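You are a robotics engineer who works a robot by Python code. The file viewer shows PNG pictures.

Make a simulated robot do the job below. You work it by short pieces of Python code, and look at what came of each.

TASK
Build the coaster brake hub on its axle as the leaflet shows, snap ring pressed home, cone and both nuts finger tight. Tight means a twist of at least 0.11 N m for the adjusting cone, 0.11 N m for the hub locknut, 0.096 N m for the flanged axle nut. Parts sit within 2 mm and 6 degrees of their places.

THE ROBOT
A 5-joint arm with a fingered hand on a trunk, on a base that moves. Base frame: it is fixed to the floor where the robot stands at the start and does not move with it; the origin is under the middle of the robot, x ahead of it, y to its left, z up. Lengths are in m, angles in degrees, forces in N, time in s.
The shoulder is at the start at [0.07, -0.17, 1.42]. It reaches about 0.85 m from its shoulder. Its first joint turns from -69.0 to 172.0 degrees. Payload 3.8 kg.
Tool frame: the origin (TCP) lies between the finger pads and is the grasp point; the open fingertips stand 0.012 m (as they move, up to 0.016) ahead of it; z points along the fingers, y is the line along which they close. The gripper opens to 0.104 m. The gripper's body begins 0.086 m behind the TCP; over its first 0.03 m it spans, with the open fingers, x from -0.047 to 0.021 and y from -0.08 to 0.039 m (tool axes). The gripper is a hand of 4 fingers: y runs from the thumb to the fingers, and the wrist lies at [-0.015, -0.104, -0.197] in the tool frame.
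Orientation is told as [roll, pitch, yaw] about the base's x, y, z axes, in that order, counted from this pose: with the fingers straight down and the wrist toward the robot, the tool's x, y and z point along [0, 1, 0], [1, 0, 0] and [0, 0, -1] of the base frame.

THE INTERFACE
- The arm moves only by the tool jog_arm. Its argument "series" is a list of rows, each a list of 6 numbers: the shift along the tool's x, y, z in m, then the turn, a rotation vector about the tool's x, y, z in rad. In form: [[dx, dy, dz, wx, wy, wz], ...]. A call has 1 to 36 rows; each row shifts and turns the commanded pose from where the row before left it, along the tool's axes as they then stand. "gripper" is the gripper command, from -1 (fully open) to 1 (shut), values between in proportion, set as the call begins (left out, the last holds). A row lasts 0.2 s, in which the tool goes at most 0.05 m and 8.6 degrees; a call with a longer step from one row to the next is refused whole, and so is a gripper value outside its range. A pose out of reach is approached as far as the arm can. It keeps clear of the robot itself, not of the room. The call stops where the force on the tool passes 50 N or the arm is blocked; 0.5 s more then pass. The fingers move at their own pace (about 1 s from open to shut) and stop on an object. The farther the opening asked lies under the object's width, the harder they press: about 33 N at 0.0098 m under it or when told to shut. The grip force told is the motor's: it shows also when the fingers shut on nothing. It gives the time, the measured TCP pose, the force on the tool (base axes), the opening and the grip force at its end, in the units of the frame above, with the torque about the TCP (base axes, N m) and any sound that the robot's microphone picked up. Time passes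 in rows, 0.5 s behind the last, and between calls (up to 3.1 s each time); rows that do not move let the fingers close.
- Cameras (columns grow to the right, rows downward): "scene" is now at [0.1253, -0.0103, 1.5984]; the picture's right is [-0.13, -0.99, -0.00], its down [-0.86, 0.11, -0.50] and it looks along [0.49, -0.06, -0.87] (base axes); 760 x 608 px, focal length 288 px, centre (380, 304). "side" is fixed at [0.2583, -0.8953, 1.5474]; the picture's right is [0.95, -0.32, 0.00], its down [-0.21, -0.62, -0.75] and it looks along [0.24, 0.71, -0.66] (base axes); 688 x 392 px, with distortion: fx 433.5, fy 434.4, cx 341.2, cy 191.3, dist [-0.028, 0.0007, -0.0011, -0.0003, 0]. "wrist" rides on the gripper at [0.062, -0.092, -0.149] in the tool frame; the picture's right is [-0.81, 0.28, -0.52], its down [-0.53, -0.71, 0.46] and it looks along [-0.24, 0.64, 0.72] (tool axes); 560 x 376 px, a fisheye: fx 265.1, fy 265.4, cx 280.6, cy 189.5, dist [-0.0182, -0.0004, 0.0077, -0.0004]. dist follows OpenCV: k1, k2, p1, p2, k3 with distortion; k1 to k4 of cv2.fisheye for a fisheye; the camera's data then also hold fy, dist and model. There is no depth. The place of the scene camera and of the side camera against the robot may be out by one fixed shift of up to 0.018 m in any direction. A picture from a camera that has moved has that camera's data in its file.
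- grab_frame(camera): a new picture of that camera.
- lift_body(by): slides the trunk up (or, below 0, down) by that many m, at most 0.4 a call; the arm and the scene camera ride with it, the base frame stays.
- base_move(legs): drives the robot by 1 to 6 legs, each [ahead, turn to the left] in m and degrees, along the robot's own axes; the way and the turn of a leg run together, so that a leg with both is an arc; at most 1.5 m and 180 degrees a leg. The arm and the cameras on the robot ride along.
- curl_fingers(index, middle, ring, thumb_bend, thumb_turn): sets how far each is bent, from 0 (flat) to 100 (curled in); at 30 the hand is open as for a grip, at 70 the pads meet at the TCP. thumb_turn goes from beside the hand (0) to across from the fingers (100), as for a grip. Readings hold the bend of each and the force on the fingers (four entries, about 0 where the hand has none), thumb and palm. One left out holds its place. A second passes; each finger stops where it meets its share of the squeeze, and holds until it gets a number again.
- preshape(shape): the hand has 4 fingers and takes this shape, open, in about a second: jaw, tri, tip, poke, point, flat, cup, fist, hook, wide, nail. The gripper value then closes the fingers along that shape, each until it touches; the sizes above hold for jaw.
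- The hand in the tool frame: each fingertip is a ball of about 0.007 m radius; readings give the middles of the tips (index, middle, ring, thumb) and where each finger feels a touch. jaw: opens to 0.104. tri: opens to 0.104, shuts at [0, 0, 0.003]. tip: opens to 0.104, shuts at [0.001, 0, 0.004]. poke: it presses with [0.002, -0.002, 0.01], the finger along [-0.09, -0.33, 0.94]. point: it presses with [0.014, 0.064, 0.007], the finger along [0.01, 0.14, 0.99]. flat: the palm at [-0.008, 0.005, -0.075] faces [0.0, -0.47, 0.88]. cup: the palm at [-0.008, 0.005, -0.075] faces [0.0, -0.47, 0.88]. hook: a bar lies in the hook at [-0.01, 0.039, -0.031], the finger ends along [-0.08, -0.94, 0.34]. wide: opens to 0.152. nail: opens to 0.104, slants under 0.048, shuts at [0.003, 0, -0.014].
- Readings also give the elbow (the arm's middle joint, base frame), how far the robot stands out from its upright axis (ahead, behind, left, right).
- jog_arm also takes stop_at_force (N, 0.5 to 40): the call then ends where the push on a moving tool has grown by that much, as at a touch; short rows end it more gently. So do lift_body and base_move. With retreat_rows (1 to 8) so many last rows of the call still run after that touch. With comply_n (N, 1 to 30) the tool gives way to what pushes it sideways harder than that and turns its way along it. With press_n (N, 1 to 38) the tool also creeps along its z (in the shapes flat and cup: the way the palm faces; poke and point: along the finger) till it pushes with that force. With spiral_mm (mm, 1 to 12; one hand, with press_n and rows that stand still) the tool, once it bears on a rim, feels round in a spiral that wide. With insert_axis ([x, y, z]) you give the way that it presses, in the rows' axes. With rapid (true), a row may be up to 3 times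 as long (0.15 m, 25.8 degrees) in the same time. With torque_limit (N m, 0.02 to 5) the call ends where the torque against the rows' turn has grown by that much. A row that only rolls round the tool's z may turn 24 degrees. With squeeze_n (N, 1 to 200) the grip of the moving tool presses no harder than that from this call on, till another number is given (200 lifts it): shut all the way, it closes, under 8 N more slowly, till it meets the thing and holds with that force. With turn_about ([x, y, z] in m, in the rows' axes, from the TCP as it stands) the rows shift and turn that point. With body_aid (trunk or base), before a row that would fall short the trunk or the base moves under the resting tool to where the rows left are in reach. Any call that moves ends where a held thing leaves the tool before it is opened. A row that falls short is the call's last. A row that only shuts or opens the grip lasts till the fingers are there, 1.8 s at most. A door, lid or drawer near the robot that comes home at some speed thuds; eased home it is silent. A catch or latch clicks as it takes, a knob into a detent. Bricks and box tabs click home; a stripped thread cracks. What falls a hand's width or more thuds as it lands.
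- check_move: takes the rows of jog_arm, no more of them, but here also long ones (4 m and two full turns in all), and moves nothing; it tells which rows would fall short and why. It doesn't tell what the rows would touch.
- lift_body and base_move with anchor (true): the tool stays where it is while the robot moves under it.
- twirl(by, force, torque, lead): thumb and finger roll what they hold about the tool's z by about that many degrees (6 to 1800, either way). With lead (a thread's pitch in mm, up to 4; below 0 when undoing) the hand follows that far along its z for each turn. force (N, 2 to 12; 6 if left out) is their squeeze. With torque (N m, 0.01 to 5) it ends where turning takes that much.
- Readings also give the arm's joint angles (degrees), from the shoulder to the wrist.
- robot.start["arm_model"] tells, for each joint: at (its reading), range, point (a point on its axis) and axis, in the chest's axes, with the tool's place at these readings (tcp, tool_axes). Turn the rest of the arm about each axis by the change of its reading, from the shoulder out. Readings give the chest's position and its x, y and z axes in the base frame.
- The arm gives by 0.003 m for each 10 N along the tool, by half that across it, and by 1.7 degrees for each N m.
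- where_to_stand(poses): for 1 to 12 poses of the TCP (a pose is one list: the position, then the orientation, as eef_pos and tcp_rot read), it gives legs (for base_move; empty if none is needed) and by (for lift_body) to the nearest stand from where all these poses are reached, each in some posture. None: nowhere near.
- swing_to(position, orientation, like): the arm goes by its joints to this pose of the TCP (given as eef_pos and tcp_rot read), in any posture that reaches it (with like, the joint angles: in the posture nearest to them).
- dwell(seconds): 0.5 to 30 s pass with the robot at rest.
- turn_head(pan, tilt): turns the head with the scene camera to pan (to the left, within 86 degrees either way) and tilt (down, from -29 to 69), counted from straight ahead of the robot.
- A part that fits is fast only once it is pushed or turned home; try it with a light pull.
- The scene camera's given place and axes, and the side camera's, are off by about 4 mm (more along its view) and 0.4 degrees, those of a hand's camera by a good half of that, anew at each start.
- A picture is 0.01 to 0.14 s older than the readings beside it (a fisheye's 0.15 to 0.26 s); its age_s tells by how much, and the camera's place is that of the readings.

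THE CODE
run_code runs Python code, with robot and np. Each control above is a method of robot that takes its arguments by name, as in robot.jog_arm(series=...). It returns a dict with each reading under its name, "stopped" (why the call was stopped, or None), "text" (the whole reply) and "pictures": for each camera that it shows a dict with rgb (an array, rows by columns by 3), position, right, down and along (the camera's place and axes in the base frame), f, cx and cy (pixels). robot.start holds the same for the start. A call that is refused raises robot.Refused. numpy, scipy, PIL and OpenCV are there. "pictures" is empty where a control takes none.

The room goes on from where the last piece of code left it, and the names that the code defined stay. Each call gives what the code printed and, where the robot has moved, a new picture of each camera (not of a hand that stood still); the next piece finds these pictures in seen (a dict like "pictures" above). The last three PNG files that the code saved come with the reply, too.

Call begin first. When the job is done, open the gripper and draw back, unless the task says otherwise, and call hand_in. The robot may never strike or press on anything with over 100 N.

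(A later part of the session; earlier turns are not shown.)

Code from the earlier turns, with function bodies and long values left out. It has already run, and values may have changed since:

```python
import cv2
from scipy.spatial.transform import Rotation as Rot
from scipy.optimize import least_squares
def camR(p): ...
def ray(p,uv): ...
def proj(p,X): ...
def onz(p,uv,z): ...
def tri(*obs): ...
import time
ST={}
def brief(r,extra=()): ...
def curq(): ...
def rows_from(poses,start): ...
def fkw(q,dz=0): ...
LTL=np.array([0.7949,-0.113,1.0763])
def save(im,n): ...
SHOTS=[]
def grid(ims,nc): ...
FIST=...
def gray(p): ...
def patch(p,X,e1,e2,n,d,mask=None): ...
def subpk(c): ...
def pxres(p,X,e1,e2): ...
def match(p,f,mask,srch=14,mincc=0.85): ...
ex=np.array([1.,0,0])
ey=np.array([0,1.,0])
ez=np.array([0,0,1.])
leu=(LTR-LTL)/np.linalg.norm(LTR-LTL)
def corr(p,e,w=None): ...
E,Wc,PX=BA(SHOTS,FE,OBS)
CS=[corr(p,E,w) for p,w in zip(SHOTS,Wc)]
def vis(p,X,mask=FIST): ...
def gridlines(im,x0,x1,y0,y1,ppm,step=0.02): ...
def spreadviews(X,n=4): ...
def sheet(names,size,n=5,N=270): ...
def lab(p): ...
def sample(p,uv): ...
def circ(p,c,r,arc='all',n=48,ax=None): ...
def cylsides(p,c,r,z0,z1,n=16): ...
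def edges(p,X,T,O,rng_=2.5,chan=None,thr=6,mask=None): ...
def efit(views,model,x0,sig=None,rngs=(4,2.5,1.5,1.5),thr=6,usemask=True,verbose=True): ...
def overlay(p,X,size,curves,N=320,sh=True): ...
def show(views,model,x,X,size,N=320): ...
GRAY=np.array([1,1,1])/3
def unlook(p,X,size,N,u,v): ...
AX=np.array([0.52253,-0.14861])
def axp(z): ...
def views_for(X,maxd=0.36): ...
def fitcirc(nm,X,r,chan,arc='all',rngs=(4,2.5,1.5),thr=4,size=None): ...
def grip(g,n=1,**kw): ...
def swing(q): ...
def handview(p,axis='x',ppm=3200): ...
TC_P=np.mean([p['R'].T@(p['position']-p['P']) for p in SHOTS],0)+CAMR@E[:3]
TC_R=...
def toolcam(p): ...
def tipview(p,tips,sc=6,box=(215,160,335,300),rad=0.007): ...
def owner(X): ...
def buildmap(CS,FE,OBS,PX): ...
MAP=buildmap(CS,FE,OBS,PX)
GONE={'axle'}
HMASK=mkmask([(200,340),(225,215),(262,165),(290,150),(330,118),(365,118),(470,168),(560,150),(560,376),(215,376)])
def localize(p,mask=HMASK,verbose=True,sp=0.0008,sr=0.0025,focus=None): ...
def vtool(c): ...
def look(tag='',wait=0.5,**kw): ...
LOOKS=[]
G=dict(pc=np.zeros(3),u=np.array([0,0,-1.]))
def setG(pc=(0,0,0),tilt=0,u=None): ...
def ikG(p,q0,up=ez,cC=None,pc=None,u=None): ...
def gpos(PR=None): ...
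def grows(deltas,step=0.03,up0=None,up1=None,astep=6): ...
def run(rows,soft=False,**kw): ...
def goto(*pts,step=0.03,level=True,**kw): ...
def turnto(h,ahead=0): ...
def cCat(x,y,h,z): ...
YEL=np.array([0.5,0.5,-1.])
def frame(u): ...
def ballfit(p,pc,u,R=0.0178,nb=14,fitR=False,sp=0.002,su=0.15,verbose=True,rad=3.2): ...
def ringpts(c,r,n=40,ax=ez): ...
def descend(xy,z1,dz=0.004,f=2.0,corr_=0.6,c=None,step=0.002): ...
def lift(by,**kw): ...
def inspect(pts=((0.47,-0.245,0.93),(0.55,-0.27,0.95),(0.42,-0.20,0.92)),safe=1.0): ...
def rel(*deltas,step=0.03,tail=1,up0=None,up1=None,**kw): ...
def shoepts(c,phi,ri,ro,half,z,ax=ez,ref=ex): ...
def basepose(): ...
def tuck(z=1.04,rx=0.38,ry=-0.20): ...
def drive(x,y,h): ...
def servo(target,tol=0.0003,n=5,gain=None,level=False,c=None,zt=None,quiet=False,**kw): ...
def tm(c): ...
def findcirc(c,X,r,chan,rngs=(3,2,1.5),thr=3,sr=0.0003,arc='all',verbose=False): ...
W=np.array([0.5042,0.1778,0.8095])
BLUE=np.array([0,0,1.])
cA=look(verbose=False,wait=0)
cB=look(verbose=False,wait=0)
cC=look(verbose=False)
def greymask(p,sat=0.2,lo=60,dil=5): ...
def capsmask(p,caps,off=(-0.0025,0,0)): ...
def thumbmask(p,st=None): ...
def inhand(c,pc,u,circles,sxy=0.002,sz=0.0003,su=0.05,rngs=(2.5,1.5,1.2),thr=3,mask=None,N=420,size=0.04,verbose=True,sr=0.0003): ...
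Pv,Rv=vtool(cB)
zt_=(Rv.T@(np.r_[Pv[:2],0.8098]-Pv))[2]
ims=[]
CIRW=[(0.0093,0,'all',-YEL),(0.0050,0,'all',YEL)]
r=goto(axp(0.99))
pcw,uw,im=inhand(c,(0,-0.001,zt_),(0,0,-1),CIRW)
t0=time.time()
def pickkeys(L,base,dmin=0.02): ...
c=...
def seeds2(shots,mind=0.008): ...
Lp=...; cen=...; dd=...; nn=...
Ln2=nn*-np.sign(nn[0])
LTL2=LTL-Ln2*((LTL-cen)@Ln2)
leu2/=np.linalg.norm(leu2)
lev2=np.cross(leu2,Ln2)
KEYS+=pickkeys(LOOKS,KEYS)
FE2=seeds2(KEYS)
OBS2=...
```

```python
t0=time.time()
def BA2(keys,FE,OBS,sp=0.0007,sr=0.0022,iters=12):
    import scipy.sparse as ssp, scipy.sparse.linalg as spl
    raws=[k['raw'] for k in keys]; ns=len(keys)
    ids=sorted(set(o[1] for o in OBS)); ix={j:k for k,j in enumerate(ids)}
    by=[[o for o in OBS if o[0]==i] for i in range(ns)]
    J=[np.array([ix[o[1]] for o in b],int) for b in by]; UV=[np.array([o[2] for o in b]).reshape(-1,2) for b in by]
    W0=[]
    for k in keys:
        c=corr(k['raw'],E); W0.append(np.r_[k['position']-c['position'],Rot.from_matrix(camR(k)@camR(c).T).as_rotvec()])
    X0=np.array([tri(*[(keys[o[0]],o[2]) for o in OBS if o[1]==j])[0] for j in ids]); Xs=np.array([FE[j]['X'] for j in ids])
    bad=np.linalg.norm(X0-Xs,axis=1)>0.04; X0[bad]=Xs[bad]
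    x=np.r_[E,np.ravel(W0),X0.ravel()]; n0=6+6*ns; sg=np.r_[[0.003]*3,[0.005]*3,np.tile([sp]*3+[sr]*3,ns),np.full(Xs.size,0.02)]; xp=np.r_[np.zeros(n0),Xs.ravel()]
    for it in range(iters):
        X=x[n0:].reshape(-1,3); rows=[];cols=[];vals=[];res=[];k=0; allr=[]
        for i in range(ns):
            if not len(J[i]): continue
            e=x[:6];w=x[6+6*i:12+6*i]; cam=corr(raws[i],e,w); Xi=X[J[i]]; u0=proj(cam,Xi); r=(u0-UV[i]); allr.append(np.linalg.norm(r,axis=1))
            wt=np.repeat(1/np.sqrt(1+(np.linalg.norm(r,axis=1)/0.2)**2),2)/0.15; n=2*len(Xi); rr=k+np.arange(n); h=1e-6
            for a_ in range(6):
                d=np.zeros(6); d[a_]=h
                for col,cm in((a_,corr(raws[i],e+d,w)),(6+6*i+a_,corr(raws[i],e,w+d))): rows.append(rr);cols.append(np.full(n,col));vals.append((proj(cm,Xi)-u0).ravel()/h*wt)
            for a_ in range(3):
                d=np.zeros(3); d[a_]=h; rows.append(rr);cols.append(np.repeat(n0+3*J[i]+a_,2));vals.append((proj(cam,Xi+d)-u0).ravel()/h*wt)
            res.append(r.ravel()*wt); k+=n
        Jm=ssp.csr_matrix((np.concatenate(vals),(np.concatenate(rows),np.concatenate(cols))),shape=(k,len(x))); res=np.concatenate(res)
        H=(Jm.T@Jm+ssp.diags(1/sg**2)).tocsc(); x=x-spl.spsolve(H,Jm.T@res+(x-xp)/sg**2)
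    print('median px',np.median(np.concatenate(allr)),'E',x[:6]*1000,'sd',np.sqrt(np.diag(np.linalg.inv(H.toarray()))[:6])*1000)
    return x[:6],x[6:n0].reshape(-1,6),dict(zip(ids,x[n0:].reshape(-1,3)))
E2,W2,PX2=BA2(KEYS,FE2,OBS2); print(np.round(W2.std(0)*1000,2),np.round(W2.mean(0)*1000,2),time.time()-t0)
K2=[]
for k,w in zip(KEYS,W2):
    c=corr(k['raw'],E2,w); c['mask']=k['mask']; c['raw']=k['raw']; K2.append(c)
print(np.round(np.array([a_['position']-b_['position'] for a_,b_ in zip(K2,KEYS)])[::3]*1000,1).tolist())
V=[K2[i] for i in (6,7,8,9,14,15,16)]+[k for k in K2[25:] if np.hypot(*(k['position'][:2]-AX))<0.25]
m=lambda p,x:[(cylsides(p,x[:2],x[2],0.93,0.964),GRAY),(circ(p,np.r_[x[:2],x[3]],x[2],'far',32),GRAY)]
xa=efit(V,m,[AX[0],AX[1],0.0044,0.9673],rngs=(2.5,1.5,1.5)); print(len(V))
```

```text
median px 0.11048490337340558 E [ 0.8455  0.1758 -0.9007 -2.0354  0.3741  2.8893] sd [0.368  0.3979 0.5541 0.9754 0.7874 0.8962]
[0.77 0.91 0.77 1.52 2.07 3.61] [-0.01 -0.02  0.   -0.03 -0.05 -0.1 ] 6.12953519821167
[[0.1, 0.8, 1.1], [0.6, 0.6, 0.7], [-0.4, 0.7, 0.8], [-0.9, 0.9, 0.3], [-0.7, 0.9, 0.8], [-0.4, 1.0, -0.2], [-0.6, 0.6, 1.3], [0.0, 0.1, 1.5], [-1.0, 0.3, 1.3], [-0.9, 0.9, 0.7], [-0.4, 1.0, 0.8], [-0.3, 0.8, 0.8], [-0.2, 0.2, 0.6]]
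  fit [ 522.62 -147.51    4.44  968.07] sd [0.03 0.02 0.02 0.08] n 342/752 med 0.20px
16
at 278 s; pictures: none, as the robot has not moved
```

```python
E=E2; AX=xa[:2].copy(); ZT=0.9681; CS_old=CS; CS=K2[:25]; KEYS=K2
MAP=buildmap(K2,FE2,OBS2,PX2); print(len(MAP),sum(m['own'] is None for m in MAP))
def localize(p,mask=HMASK,verbose=True,sp=0.0009,sr=(0.002,0.002,0.004)):
    c=corr(p,E); c['mask']=mask; w=np.zeros(6); sg=np.r_[[sp]*3,sr]
    for srch in (9,4):
        cur=corr(c,np.zeros(6),w); XS=[];UV=[]
        MX=np.array([m['X'] for m in MAP]); uvs=proj(cur,MX); okk=(uvs[:,0]>5)&(uvs[:,0]<554)&(uvs[:,1]>5)&(uvs[:,1]<370)
        for m,o in zip(MAP,okk):
            if not o or m['own'] in GONE: continue
            v=cur['position']-m['X']; L=np.linalg.norm(v)
            if L>0.5: continue
            pos,T,res=max(m['Ts'],key=lambda t:(t[0]-m['X'])@v/np.linalg.norm(t[0]-m['X'])/L+0.01*t[2])
            uv=match(cur,dict(m,T=T),mask,srch,0.85)
            if uv is not None: XS.append(m['X']);UV.append(uv)
        if len(XS)<3: break
        XS=np.array(XS);UV=np.array(UV)
        def f(w):
            o=((proj(corr(c,np.zeros(6),w),XS)-UV)/0.2).ravel(); return np.r_[np.sign(o)*np.sqrt(2*np.log1p(o*o/2)),w/sg]
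        r=least_squares(f,w,x_scale=1e-3); w=r.x
    out=corr(c,np.zeros(6),w); out['n']=len(XS)
    if verbose:
        if len(XS)>=3:
            Cv=np.linalg.inv(r.jac.T@r.jac); d=camR(out)@TC_R.T@(-TC_P); Jt=np.c_[np.eye(3),-np.array([[0,-d[2],d[1]],[d[2],0,-d[0]],[-d[1],d[0],0]])]
            print(f' loc n={len(XS)} med={np.median(np.abs(r.fun[:-6]))*0.2:.2f} w={np.round(w*1000,1)} sdTCP={np.round(np.sqrt(np.diag(Jt@Cv@Jt.T))*1000,2)}')
        else: print(' loc failed')
    return out
def axoff(c,z0=0.90,z1=0.955):
    """sideways offset (mm) of the seen axle from the mapped one"""
    d=axp(0)-c['position']; d[2]=0; d/=np.linalg.norm(d); e=np.cross(ez,d)
    m=lambda p,x:[(cylsides(p,AX+x[0]*e[:2],x[1],z0,z1,20),GRAY)]
    x=efit([tm(c)],m,[0,0.0044],sig=[0.002,0.0004],rngs=(2,1.5),verbose=False); return np.round(x*1000,2)
c=look(); print(axoff(c))
ZW=-0.0076
def updW(c,show=False):
    pc,u,im=inhand(c,(G['pc'][0],G['pc'][1],ZW),(0,0,-1),CIRW,sz=0.0001,su=0.02,verbose=False,sr=0.0002); G['pc']=pc; c['im']=im; print('   washer in hand',np.round(pc*1000,2),'open',c['st']['opening']); return pc
G['pc']=np.array([0.0011,-0.0044,ZW]); updW(c)
def tgt(z):
    def f(c): updW(c); return axp(z)
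    return f
c=servo(tgt(ZT+0.004),0.0003,6,level=True,c=c,zt=0.001); print(axoff(c))
save(np.hstack([c['im'],overlay(c,axp(ZT),0.04,[ringpts(axp(ZT),0.00475)],420)]),'a.png')
```

```text
301 271
 loc n=36 med=0.09 w=[-0.5  0.4 -0.   0.9  1.2  1.1] sdTCP=[0.3  0.25 0.35]
[-0.12  4.46]
   washer in hand [ 0.94 -4.31 -7.6 ] open 0.0116
   washer in hand [ 0.98 -4.28 -7.6 ] open 0.0116
  servo 0: err mm [  6.89  -0.04 -20.83] tilt deg [ 0.31 -0.19] n 36 F [0.0, 0.1, -0.1] ('target', array([ 522.6, -147.5,  972.1]))
   washer in hand [ 0.93 -4.11 -7.6 ] open 0.0116
  servo 1: err mm [-0.51 -0.33  0.41] tilt deg [-0.2  -0.27] n 40 F [-0.2, -0.2, 0.2] ('target', array([ 522.6, -147.5,  972.1]))
   washer in hand [ 0.97 -4.16 -7.6 ] open 0.0116
  servo 2: err mm [-0.57 -0.11  0.34] tilt deg [-0.17 -0.28] n 41 F [0.5, -0.4, 1.4] ('target', array([ 522.6, -147.5,  972.1]))
   washer in hand [ 1.02 -4.23 -7.6 ] open 0.0116
  servo 3: err mm [ 0.47 -0.03  0.58] tilt deg [-0.18 -0.31] n 39 F [-0.8, 0.3, 0.5] ('target', array([ 522.6, -147.5,  972.1]))
   washer in hand [ 0.89 -4.15 -7.6 ] open 0.0116
  servo 4: err mm [0.42 0.44 0.72] tilt deg [-0.23  0.11] n 38 F [0.7, -0.2, -0.1] ('target', array([ 522.6, -147.5,  972.1]))
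   washer in hand [ 0.86 -4.21 -7.6 ] open 0.0116
  servo 5: err mm [0.42 0.37 0.85] tilt deg [-0.26  0.12] n 37 F [-0.3, -0.3, 0.7] ('target', array([ 522.6, -147.5,  972.1]))
   washer in hand [ 0.9  -4.11 -7.6 ] open 0.0116
  servo 6: err mm [ 0.51 -0.48  0.19] tilt deg [-0.25  0.05] n 41 F [-0.4, 0.7, -0.7] ('target', array([ 522.6, -147.5,  972.1]))
[-0.21  4.47]
at 285 s; pictures: scene, wrist, side, a.png
```

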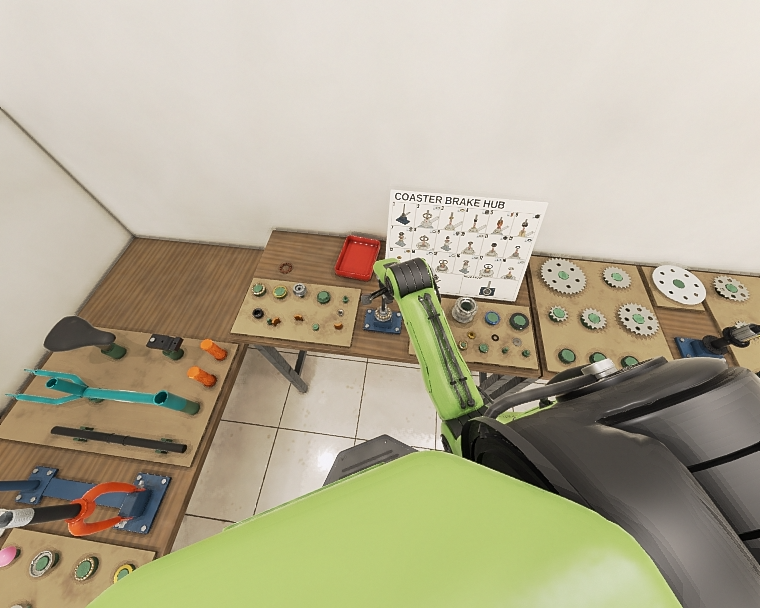

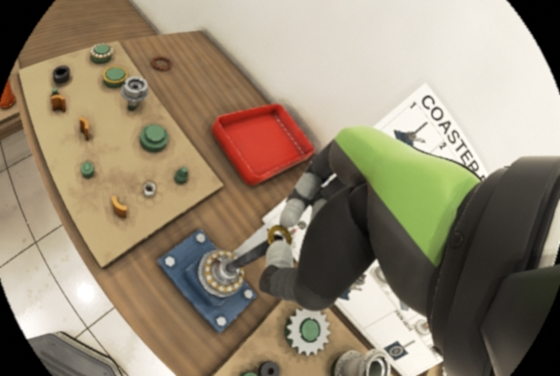

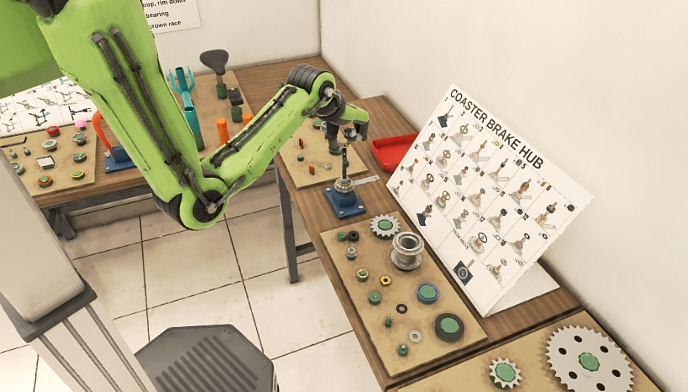

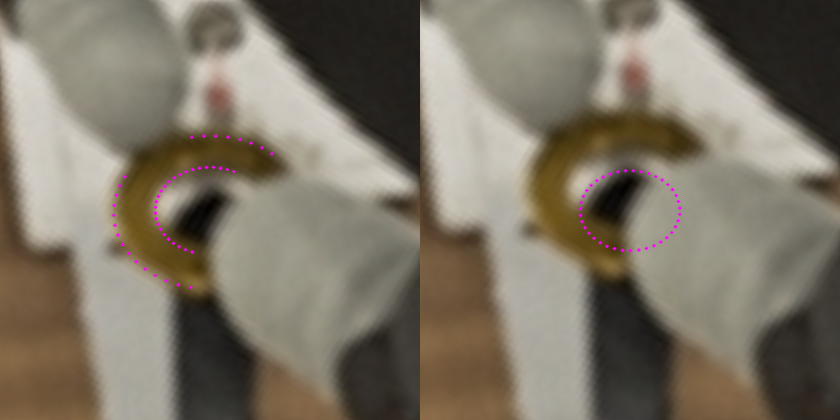

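```python
def finerows(d):
    q=curq(); P,R=fkw(q); p0=P+R@G['pc']; Jc=[]
    for k in(3,4):
        dq=np.zeros(5); dq[k]=0.1; P2,R2=fkw(q+dq); Jc.append((P2+R2@G['pc']-p0)/0.1)
    Jc=np.array(Jc).T; s_=np.linalg.solve(Jc[:2],np.array(d[:2])); dq=np.r_[0,0,0,s_]
    return rows_from([fkw(q+dq/2),fkw(q+dq)],(P,R)),s_,Jc[2]@s_
def fine(target,tol=0.00015,n=5,c=None,gain=0.9,budget=2.2,quiet=False):
    used=np.zeros(2)
    for i in range(n+1):
        c=c if (i==0 and c is not None) else look(verbose=False)
        t=np.array(target(c) if callable(target) else target,float); p,up=gpos(vtool(c)); e=t[:2]-p[:2]
        done=np.hypot(*e)<tol or i==n
        if done or not quiet: print(f'  fine {i}: err mm',np.round(e*1000,2),'z',round(p[2]*1000,2),'tilt',np.round(np.degrees(up[:2]),2),'n',c['n'],'F',ST['ft_force'])
        if done: break
        rows,s_,dz=finerows(e*gain)
        if np.abs(used+s_).max()>budget: rel((e[0]*.7,e[1]*.7,0)); continue
        used+=s_; run(rows+[[0]*6])
    return c
c=fine(tgt(0),c=c); print(axoff(c))
save(np.hstack([c['im'],overlay(c,axp(ZT),0.04,[ringpts(axp(ZT),0.00475)],420)]),'a.png')
```

```text
washer in hand [ 0.9  -4.09 -7.6 ] open 0.0116
  fine 0: err mm [ 0.49 -0.48] z 971.91 tilt [-0.25  0.05] n 41 F [-0.4, 0.7, -0.7]
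   washer in hand [ 0.98 -4.17 -7.6 ] open 0.0116
  fine 1: err mm [-0.78 -0.35] z 971.99 tilt [-0.27  0.88] n 39 F [0.1, 0.4, 0.0]
   washer in hand [ 0.9 -4.2 -7.6] open 0.0116
  fine 2: err mm [-0.01  0.54] z 971.59 tilt [-0.31  0.88] n 39 F [-0.7, 0.0, 0.6]
   washer in hand [ 0.88 -4.18 -7.6 ] open 0.0116
  fine 3: err mm [ 0.48 -0.15] z 971.11 tilt [-0.35  0.18] n 39 F [0.4, -0.3, 0.7]
   washer in hand [ 0.89 -4.19 -7.6 ] open 0.0116
  fine 4: err mm [0.37 0.18] z 971.83 tilt [-0.39  0.63] n 38 F [-0.4, -0.3, 0.0]
   washer in hand [ 0.95 -4.28 -7.6 ] open 0.0116
  fine 5: err mm [-0.81 -0.12] z 973.03 tilt [-0.31  0.81] n 37 F [0.4, -0.3, -0.6]
[-0.05  4.49]
at 292 s; pictures: scene, wrist, side, a.png
```

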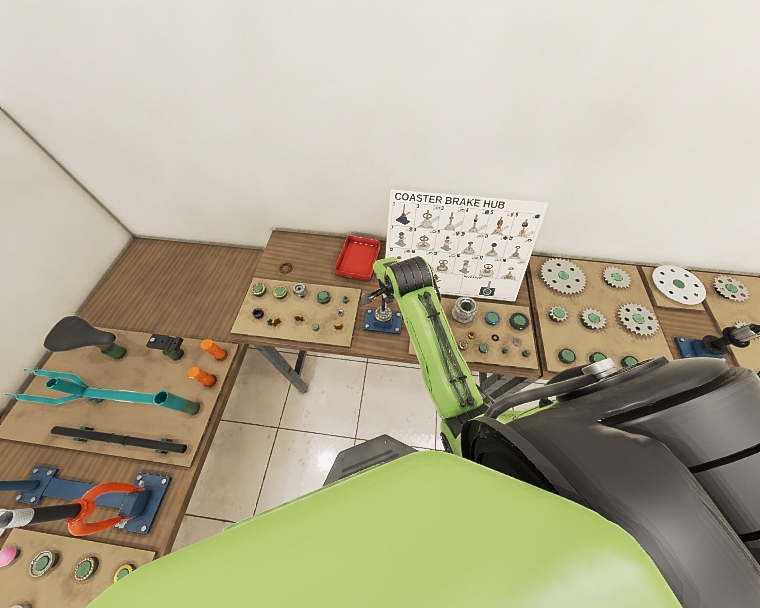

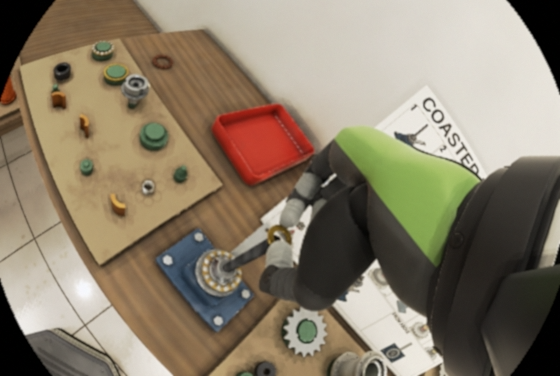

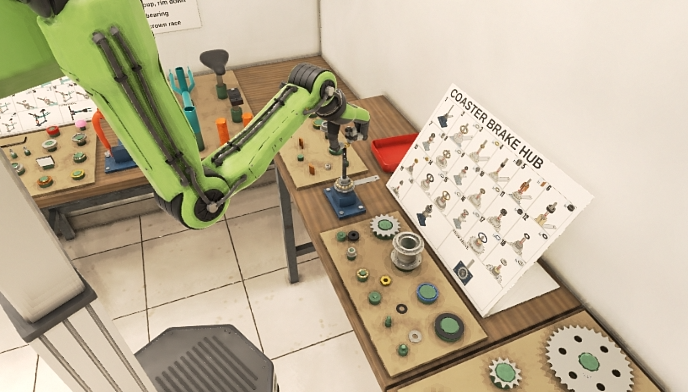

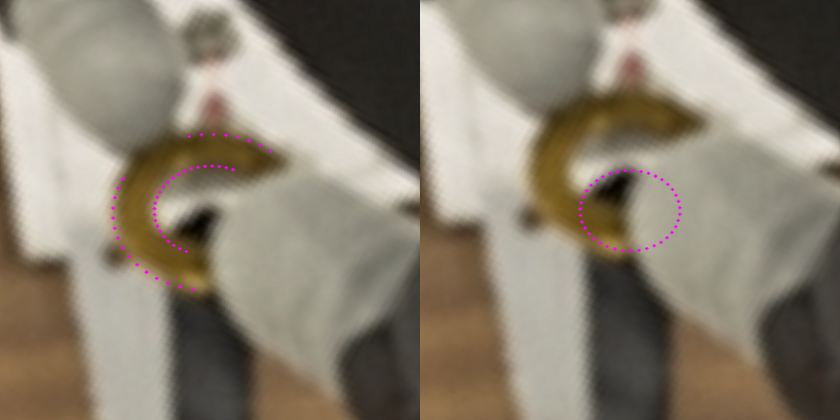

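```python
def rep(tag):
    c=look(verbose=False); p,up=gpos(vtool(c)); print(tag,np.round((p-axp(ZT))*1000,2),np.round(np.degrees(up[:2]),2),ST['joint angles'],ST['chest position'],'axoff',axoff(c)[0]); return c
rep('rest'); rep('rest')
run([[0]*6]*2); rep('zero'); run([[0]*6]*2); rep('zero')
lift(0.004); rep('up4'); lift(-0.002); rep('dn2'); lift(-0.002); rep('dn2')
for k in range(4): rel((0.0002,0,0)); c=rep('x+.2')
```

```text
rest [0.88 0.08 4.89] [-0.29  0.8 ] [3.1, 3.6, 0.0, 108.1, 0.0, -74.5, 4.4] [0.0072, -0.2415, 1.4239] axoff -0.05
rest [0.78 0.18 4.82] [-0.32  0.81] [3.1, 3.6, 0.0, 108.1, 0.0, -74.5, 4.4] [0.0072, -0.2415, 1.4239] axoff -0.02
zero [0.81 0.1  4.91] [-0.29  0.79] [3.1, 3.6, 0.0, 108.1, 0.0, -74.5, 4.4] [0.0072, -0.2415, 1.4239] axoff -0.08
zero [0.84 0.16 4.96] [-0.28  0.81] [3.1, 3.6, 0.0, 108.1, 0.0, -74.5, 4.4] [0.0072, -0.2415, 1.4239] axoff -0.05
up4 [ 1.13 -0.56  8.67] [-0.25  0.67] [3.1, 3.6, 0.0, 108.1, 0.0, -74.4, 4.4] [0.007, -0.2416, 1.4282] axoff -0.33
dn2 [ 1.14 -0.51  6.64] [-0.24  0.72] [3.0, 3.6, 0.0, 107.8, 0.0, -74.1, 4.4] [0.0071, -0.2416, 1.4282] axoff -0.26
dn2 [1.08 0.53 4.85] [-0.22  0.72] [3.1, 3.5, 0.0, 107.8, 0.0, -74.2, 4.4] [0.0071, -0.2417, 1.4255] axoff -0.07
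x+.2 [0.99 0.43 4.91] [-0.21  0.71] [3.1, 3.5, 0.0, 107.9, 0.0, -74.2, 4.4] [0.0071, -0.2417, 1.4255] axoff -0.2
x+.2 [1.   0.57 4.79] [-0.24  0.74] [3.1, 3.5, 0.0, 107.9, 0.0, -74.2, 4.4] [0.0071, -0.2417, 1.4255] axoff -0.06
x+.2 [0.95 0.49 4.9 ] [-0.21  0.72] [3.1, 3.5, 0.0, 107.9, 0.0, -74.2, 4.4] [0.0071, -0.2417, 1.4255] axoff -0.16
x+.2 [1.6  0.45 4.36] [-0.24  0.73] [3.1, 3.6, 0.0, 107.7, 0.0, -74.1, 4.4] [0.0071, -0.2416, 1.4255] axoff -0.04
at 302 s; pictures: scene, wrist, side
```

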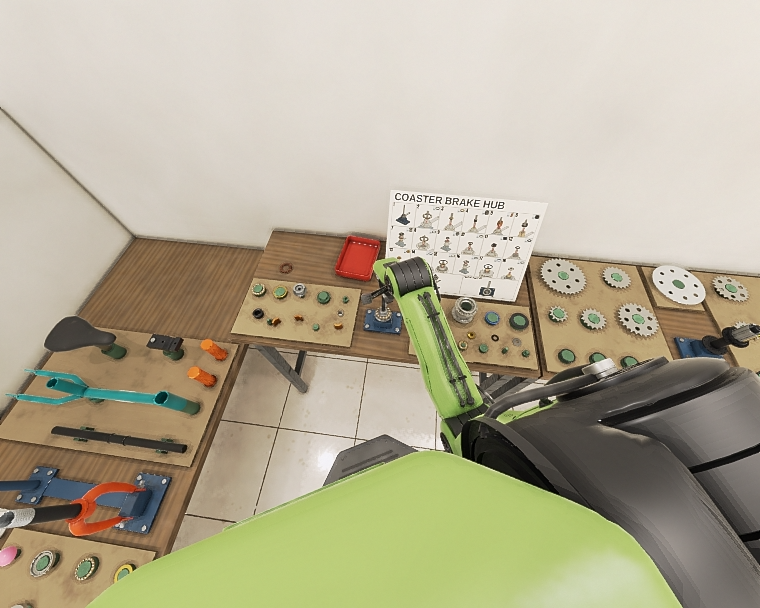

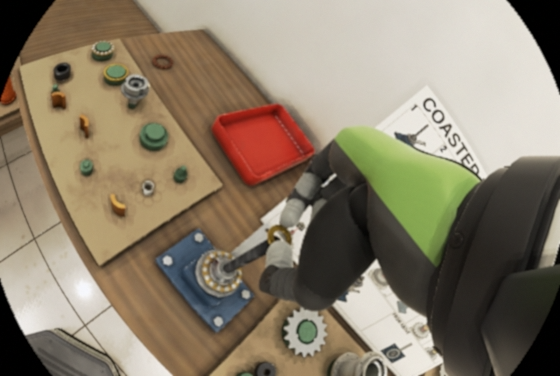

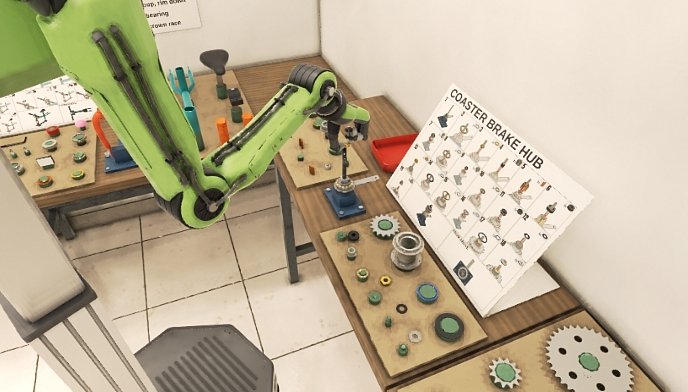

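```python
def creep(upd_,z_start,z_end,dz=0.0008,tol=0.00035,maxn=40,c=None,xy=None,watch=None,fmax=2.5,gain=0.55):
    """recentre, and go down only while centred; upd_(c) refreshes G['pc'] and returns a disturbance flag"""
    xy=AX if xy is None else np.array(xy); zt=z_start; hist=[]
    for i in range(maxn):
        c=c if (i==0 and c is not None) else look(verbose=False)
        bad=upd_(c) if upd_ else False
        p,up=gpos(vtool(c)); e=xy-p[:2]; F=np.array(ST['ft_force']); hist.append(c)
        print(f'  {i}: z {p[2]*1000:.2f} err',np.round(e*1000,2),'F',F,'ff',ST['finger forces'][0],ST['finger forces'][4],'open',ST['opening'],c.get('note',''))
        if bad or np.linalg.norm(F)>fmax: print('  disturbed'); break
        if p[2]<z_end+0.0003: break
        if p[2]>z_start+0.001: d=z_start-p[2]
        else: d=-dz if np.hypot(*e)<tol else 0
        rel((e[0]*gain,e[1]*gain,d),up0=up if np.hypot(*up[:2])>0.008 else None)
    return hist
REF={}
def mkupd(circles,zfix,lim=0.0007,**kw):
    def f(c):
        pc,u,im=inhand(c,(G['pc'][0],G['pc'][1],zfix),G['u'],circles,sz=0.0001,su=0.02,verbose=False,sr=0.0002,**kw); c['im']=im
        d=pc-G['pc']; G['pc']=pc; c['note']='pc '+str(np.round(pc*1000,2)); return np.linalg.norm(d)>lim
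    return f
H=creep(mkupd(CIRW,ZW),ZT+0.003,ZT-0.0035,maxn=30); c=H[-1]
save(grid([overlay(h,axp(ZT),0.04,[],280) for h in H[-10:]],5),'a.png')
```

```text
0: z 972.51 err [-1.73 -0.51] F [ 0.5 -0.1 -0.5] ff 3.8 3.8 open 0.0116 pc [ 0.93 -4.12 -7.6 ]
  1: z 971.65 err [-0.68  0.27] F [ 1.  -0.1  0.4] ff 3.9 4.0 open 0.0116 pc [ 0.97 -4.18 -7.6 ]
  2: z 971.69 err [-0.5  -0.36] F [0.2 0.5 0.1] ff 3.8 4.1 open 0.0116 pc [ 0.94 -4.28 -7.6 ]
  3: z 971.71 err [-0.61 -0.4 ] F [ 0.7 -0.5  0.2] ff 3.9 4.2 open 0.0116 pc [ 0.99 -4.05 -7.6 ]
  4: z 971.81 err [-0.12  0.45] F [-0.5  0.   0.2] ff 3.8 3.9 open 0.0116 pc [ 0.94 -4.28 -7.6 ]
  5: z 971.76 err [-0.12  0.53] F [-0.1  0.7  0.7] ff 4.0 3.9 open 0.0116 pc [ 0.99 -4.28 -7.6 ]
  6: z 971.66 err [-0.14  0.57] F [-0.2  0.1 -0.2] ff 3.8 3.9 open 0.0116 pc [ 0.89 -4.26 -7.6 ]
  7: z 971.53 err [ 0.06 -0.52] F [ 0.2 -0.5  0.2] ff 3.9 3.9 open 0.0116 pc [ 1.03 -4.23 -7.6 ]
  8: z 971.41 err [-0.05 -0.35] F [ 0.7 -0.2  0.3] ff 3.9 3.9 open 0.0116 pc [ 0.86 -4.23 -7.6 ]
  9: z 971.44 err [ 0.01 -0.47] F [-0.1  0.2 -0.2] ff 3.9 3.9 open 0.0116 pc [ 0.9  -4.16 -7.6 ]
  10: z 971.51 err [ 0.01 -0.45] F [-0.2 -0.7  0.2] ff 4.0 3.9 open 0.0116 pc [ 0.92 -4.23 -7.6 ]
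  11: z 971.17 err [-0.29  0.79] F [-0.1  0.1  0.4] ff 3.9 3.9 open 0.0116 pc [ 0.89 -4.26 -7.6 ]
  12: z 970.75 err [0.54 0.41] F [-0.6  0.3  0. ] ff 3.9 4.0 open 0.0116 pc [ 0.8  -4.11 -7.6 ]
  13: z 970.90 err [0.87 0.35] F [ 0.6 -0.1 -0.2] ff 3.8 3.9 open 0.0116 pc [ 0.86 -4.33 -7.6 ]
  14: z 971.30 err [-0.44  0.34] F [-0.5 -0.6 -0.7] ff 3.8 4.0 open 0.0116 pc [ 0.7  -4.02 -7.6 ]
  15: z 972.13 err [ 0.12 -0.75] F [-0.9 -1.  -0.3] ff 3.9 3.9 open 0.0116 pc [ 1.01 -4.1  -7.6 ]
  16: z 971.12 err [ 0.48 -0.36] F [ 0.1 -0.1 -0.1] ff 3.8 3.9 open 0.0116 pc [ 0.96 -4.21 -7.6 ]
  17: z 970.99 err [ 0.16 -0.18] F [-0.3  0.6  0.6] ff 3.8 4.1 open 0.0116 pc [ 0.98 -4.26 -7.6 ]
  18: z 970.85 err [-0.35 -0.15] F [-1.9 -0.6  1.8] ff 4.4 6.2 open 0.0121 pc [ 1.1  -4.19 -7.6 ]
  disturbed
at 321 s; pictures: scene, wrist, side, a.png
```

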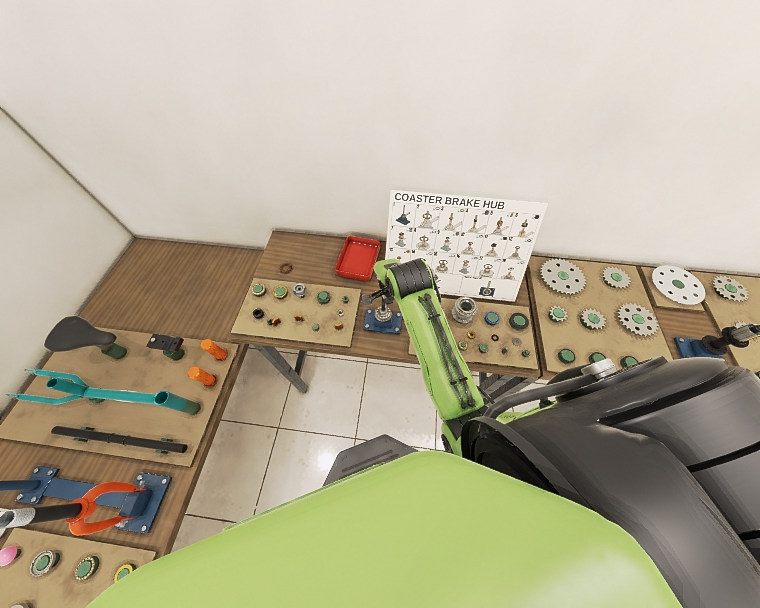

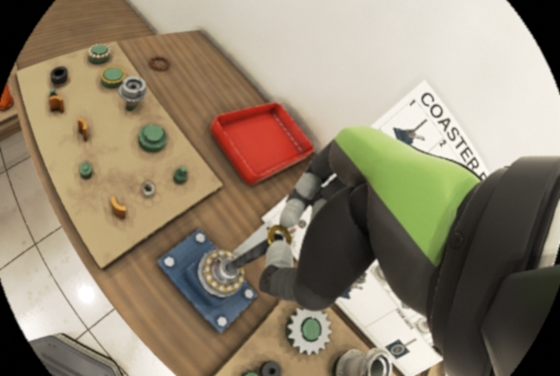

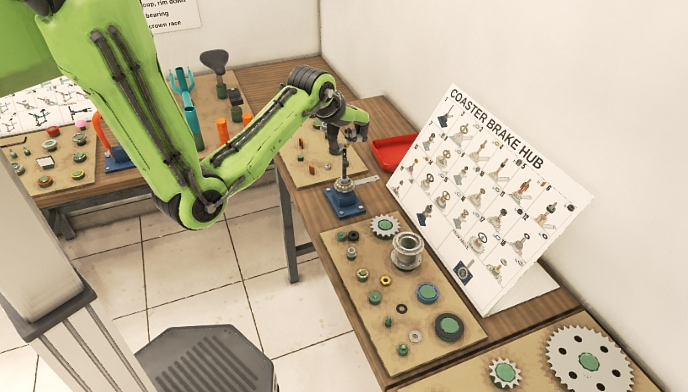

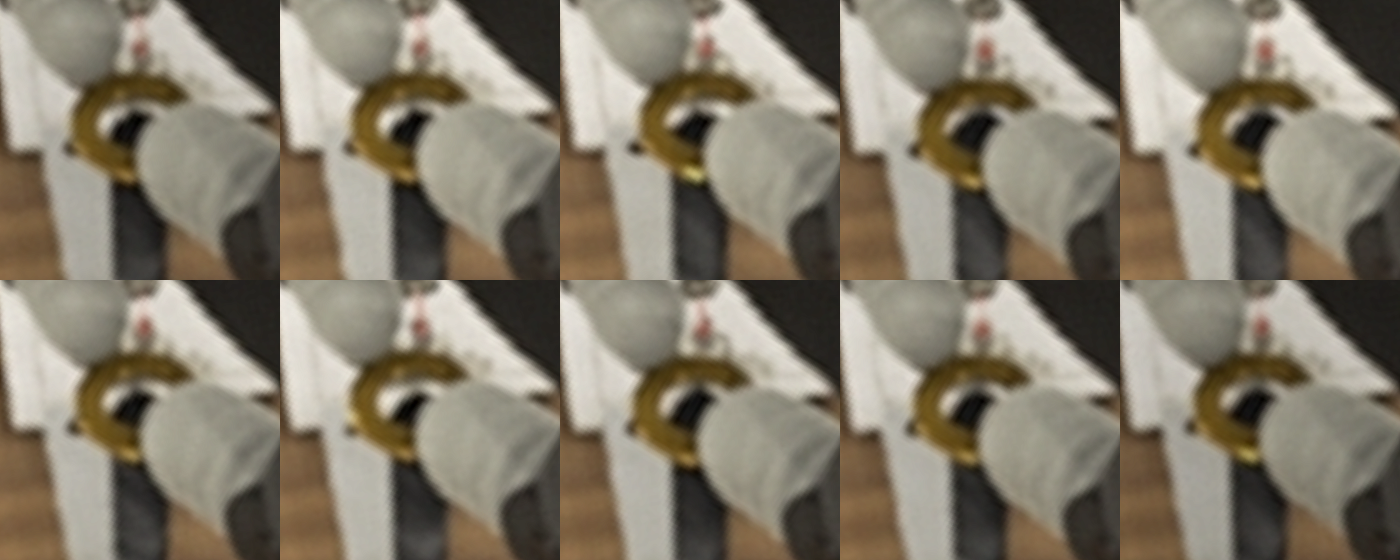

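```python
def avg(cs):
    d=dict(cs[0]); d['rgb']=np.mean([np.asarray(c['rgb'],float)*np.mean(cs[0]['rgb'])/np.mean(c['rgb']) for c in cs],0).clip(0,255); d.pop('lin',None); d.pop('g',None); return d
print(ST.get('touch'),ST['fingertips'],ST['ft_force'])
A=overlay(c,axp(ZT),0.03,[],450); B_=overlay(c,axp(ZT),0.03,[ringpts(axp(ZT),0.00475)],450)
ims=[A,B_]
for k in (K2[9],K2[8],K2[7],LOOKS[-70]): 
    pass
cand=[k for k in K2 if vis(k,axp(ZT),k['mask'])]; cand.sort(key=lambda k:np.linalg.norm(k['position']-axp(ZT)))
for k in cand[:4]+[K2[9],K2[7]]:
    d=k['position']-axp(ZT); print(np.linalg.norm(d),np.degrees(np.arcsin(d[2]/np.linalg.norm(d))))
    ims.append(overlay(k,axp(ZT),0.03,[ringpts(axp(ZT),0.00475,24)],450))
save(grid(ims[:2]+ims[2:3]+ims[-2:]+ims[3:4],3),'a.png')
```

```text
[[0.0018, 0.0079, -0.0066], None, None, [0.0034, -0.0108, -0.006]] [[0.0033, 0.012, -0.0148], [-0.0085, -0.0038, -0.0535], [-0.0247, -0.0057, -0.061], [0.003, -0.0164, -0.0142]] [-1.9, -0.6, 1.8]
0.11606829519591857 34.768063012639644
0.11868666334708787 73.64238361161765
0.1238691556825706 64.30718879907221
0.1630504507754216 30.12017982137368
0.21450823280874434 22.502652601361753
0.1238691556825706 64.30718879907221
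at 321 s; pictures: a.png
```

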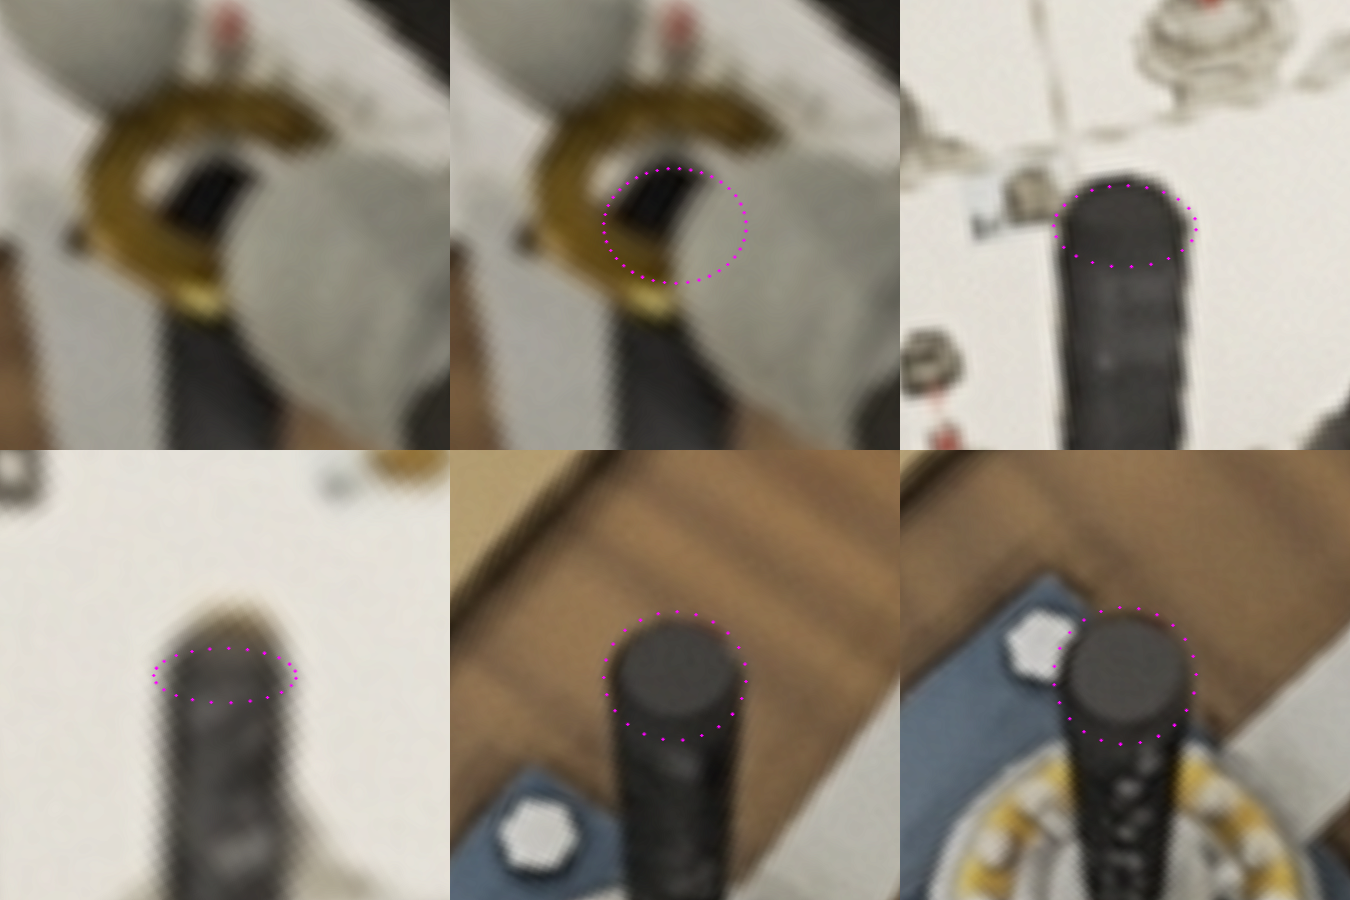

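```python
ZT=0.9697
def alongray(pc,z): 
    d=pc-TC_P; return TC_P+d*(z-TC_P[2])/d[2]
ZW=-0.0061; G['pc']=alongray(G['pc'],ZW); print(G['pc'])
rel((-0.0009,0,0))
H=creep(mkupd(CIRW,ZW,lim=0.001),ZT+0.001,ZT-0.005,maxn=14,tol=0.0007,dz=0.001,fmax=3); c=H[-1]
save(grid([overlay(h,axp(ZT),0.04,[],280) for h in H[-10:]],5),'a.png')
```

```text
[ 0.0005 -0.0032 -0.0061]
  0: z 968.10 err [-1.11  0.73] F [-0.3 -0.3  0.3] ff 4.9 5.0 open 0.0126 pc [ 0.14 -2.99 -6.1 ]
  1: z 968.10 err [-1.21  0.35] F [ 0.6 -0.3  0.5] ff 5.0 5.0 open 0.0126 pc [ 0.28 -2.71 -6.1 ]
  2: z 967.85 err [-0.29  0.17] F [ 1.2 -0.2 -0.5] ff 5.5 4.5 open 0.0126 pc [-0.07 -2.65 -6.1 ]
  3: z 966.89 err [-0.99 -0.41] F [ 1.  -2.8  0.3] ff 5.4 5.1 open 0.0126 pc [-0.1 -2.2 -6.1]
  4: z 966.87 err [-0.12 -0.15] F [0.9 0.3 0.2] ff 3.5 3.5 open 0.0116 pc [-0.39 -2.09 -6.1 ]
  5: z 966.78 err [-0.33 -0.26] F [ 0.1 -0.3  0.6] ff 3.5 3.5 open 0.0116 pc [-0.24 -1.9  -6.1 ]
  6: z 965.40 err [-0.65  0.05] F [ 0.8 -0.5  0. ] ff 3.6 3.5 open 0.0116 pc [-0.14 -1.68 -6.1 ]
  7: z 963.84 err [-0.22 -0.11] F [2.  0.1 0. ] ff 4.2 2.7 open 0.0116 pc [-0.19 -1.54 -6.1 ]
at 330 s; pictures: scene, wrist, side, a.png
```

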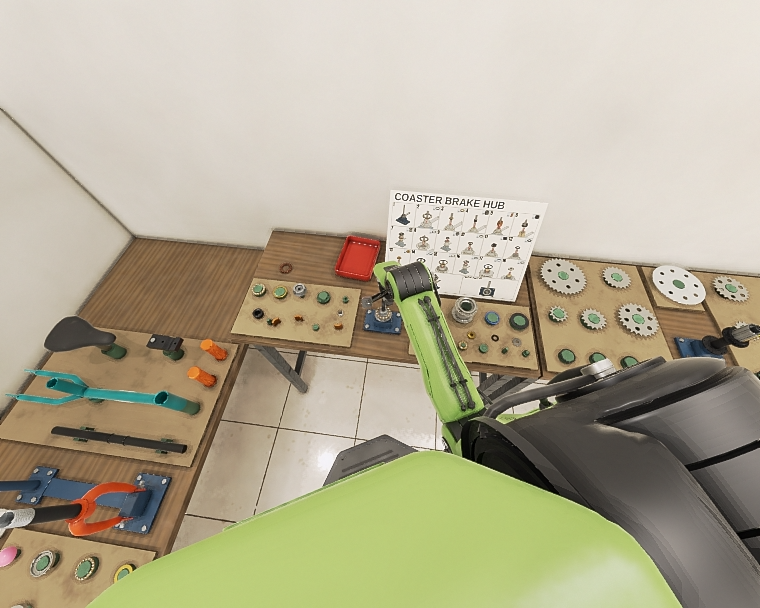

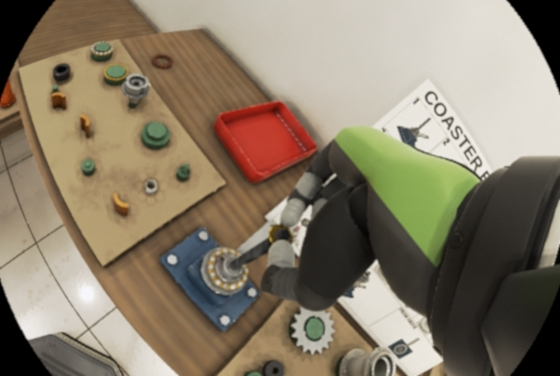

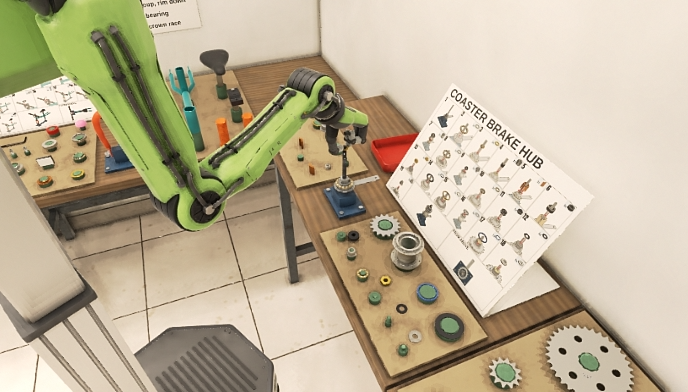

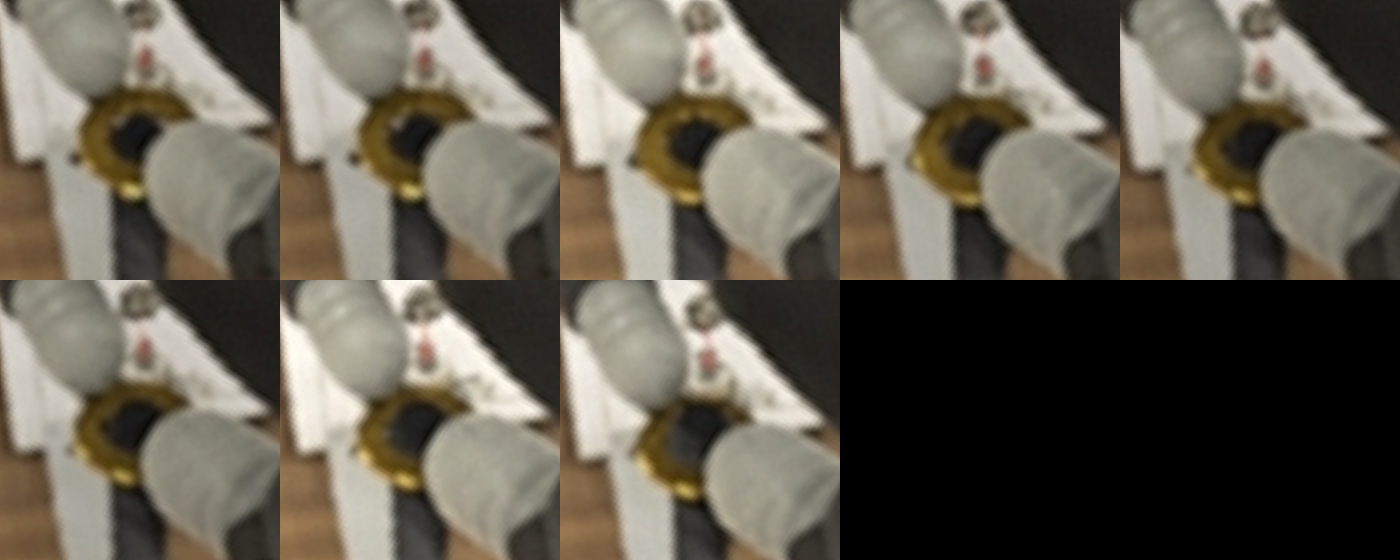

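```python
G['pc']=np.array([-0.0002,-0.002,-0.0061])
for i in range(6):
    p,up=gpos(vtool(c)); e=AX-p[:2]
    r=rel((e[0]*.6,e[1]*.6,-0.0045),step=0.0015,soft=True); c=look(verbose=False); p,up=gpos(vtool(c))
    print(f'z {p[2]*1000:.1f}',np.round((AX-p[:2])*1000,2),ST['ft_force'],ST['finger forces'],ST['opening'])
    if r['stopped'] or np.linalg.norm(ST['ft_force'])>4: break
c1=c
r=grip(0.3,3); c=look(verbose=False); brief(ST,['finger forces']); print(ST['text'][-200:])
save(grid([overlay(h,axp(0.91),0.14,[],500) for h in(c1,c)],2),'a.png')
```

```text
z 960.2 [-0.05 -0.12] [2.4, 0.4, 1.4] [6.3, 0.1, 0.1, 0.1, 4.2, 0.1] 0.0125
z 956.4 [-0.21  0.02] [2.0, -1.0, 1.1] [6.4, 0.0, 0.0, 0.0, 4.0, 0.0] 0.013
z 952.1 [-0.24  0.14] [3.1, -1.1, 1.9] [6.5, 0.1, 0.0, 0.0, 4.0, 0.0] 0.013
z 946.3 [-0.38  0.31] [1.0, 0.1, -0.1] [5.4, 0.1, 0.1, 0.1, 4.8, 0.0] 0.0131
z 943.4 [-0.32 -0.02] [2.8, -2.6, 1.9] [6.7, 0.0, 0.1, 0.0, 4.9, 0.0] 0.0131
time:341.1 | stopped:None | eef_pos:[0.5252, -0.1475, 0.9364] | tcp_rot:[0.1, -0.3, 25.8] | ft_force:[0.6, 0.4, -0.4] | ft_torque:[-0.03, 0.03, 0.0] | opening:0.0358 | grip_force:0.0 | finger forces:[0.0, 0.9, 0.1, 0.0, 0.0, 0.0]
tands out: [0.561, 0.272, 0.309, 0.309]
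chest position: [0.0071, -0.2401, 1.4252]
chest axes: [[0.8649, 0.502, -0.0002], [-0.502, 0.8649, 0.0003], [0.0003, -0.0002, 1.0]]
head pan, tilt: [-19.9, 60.1]
at 341 s; pictures: scene, wrist, side, a.png
```

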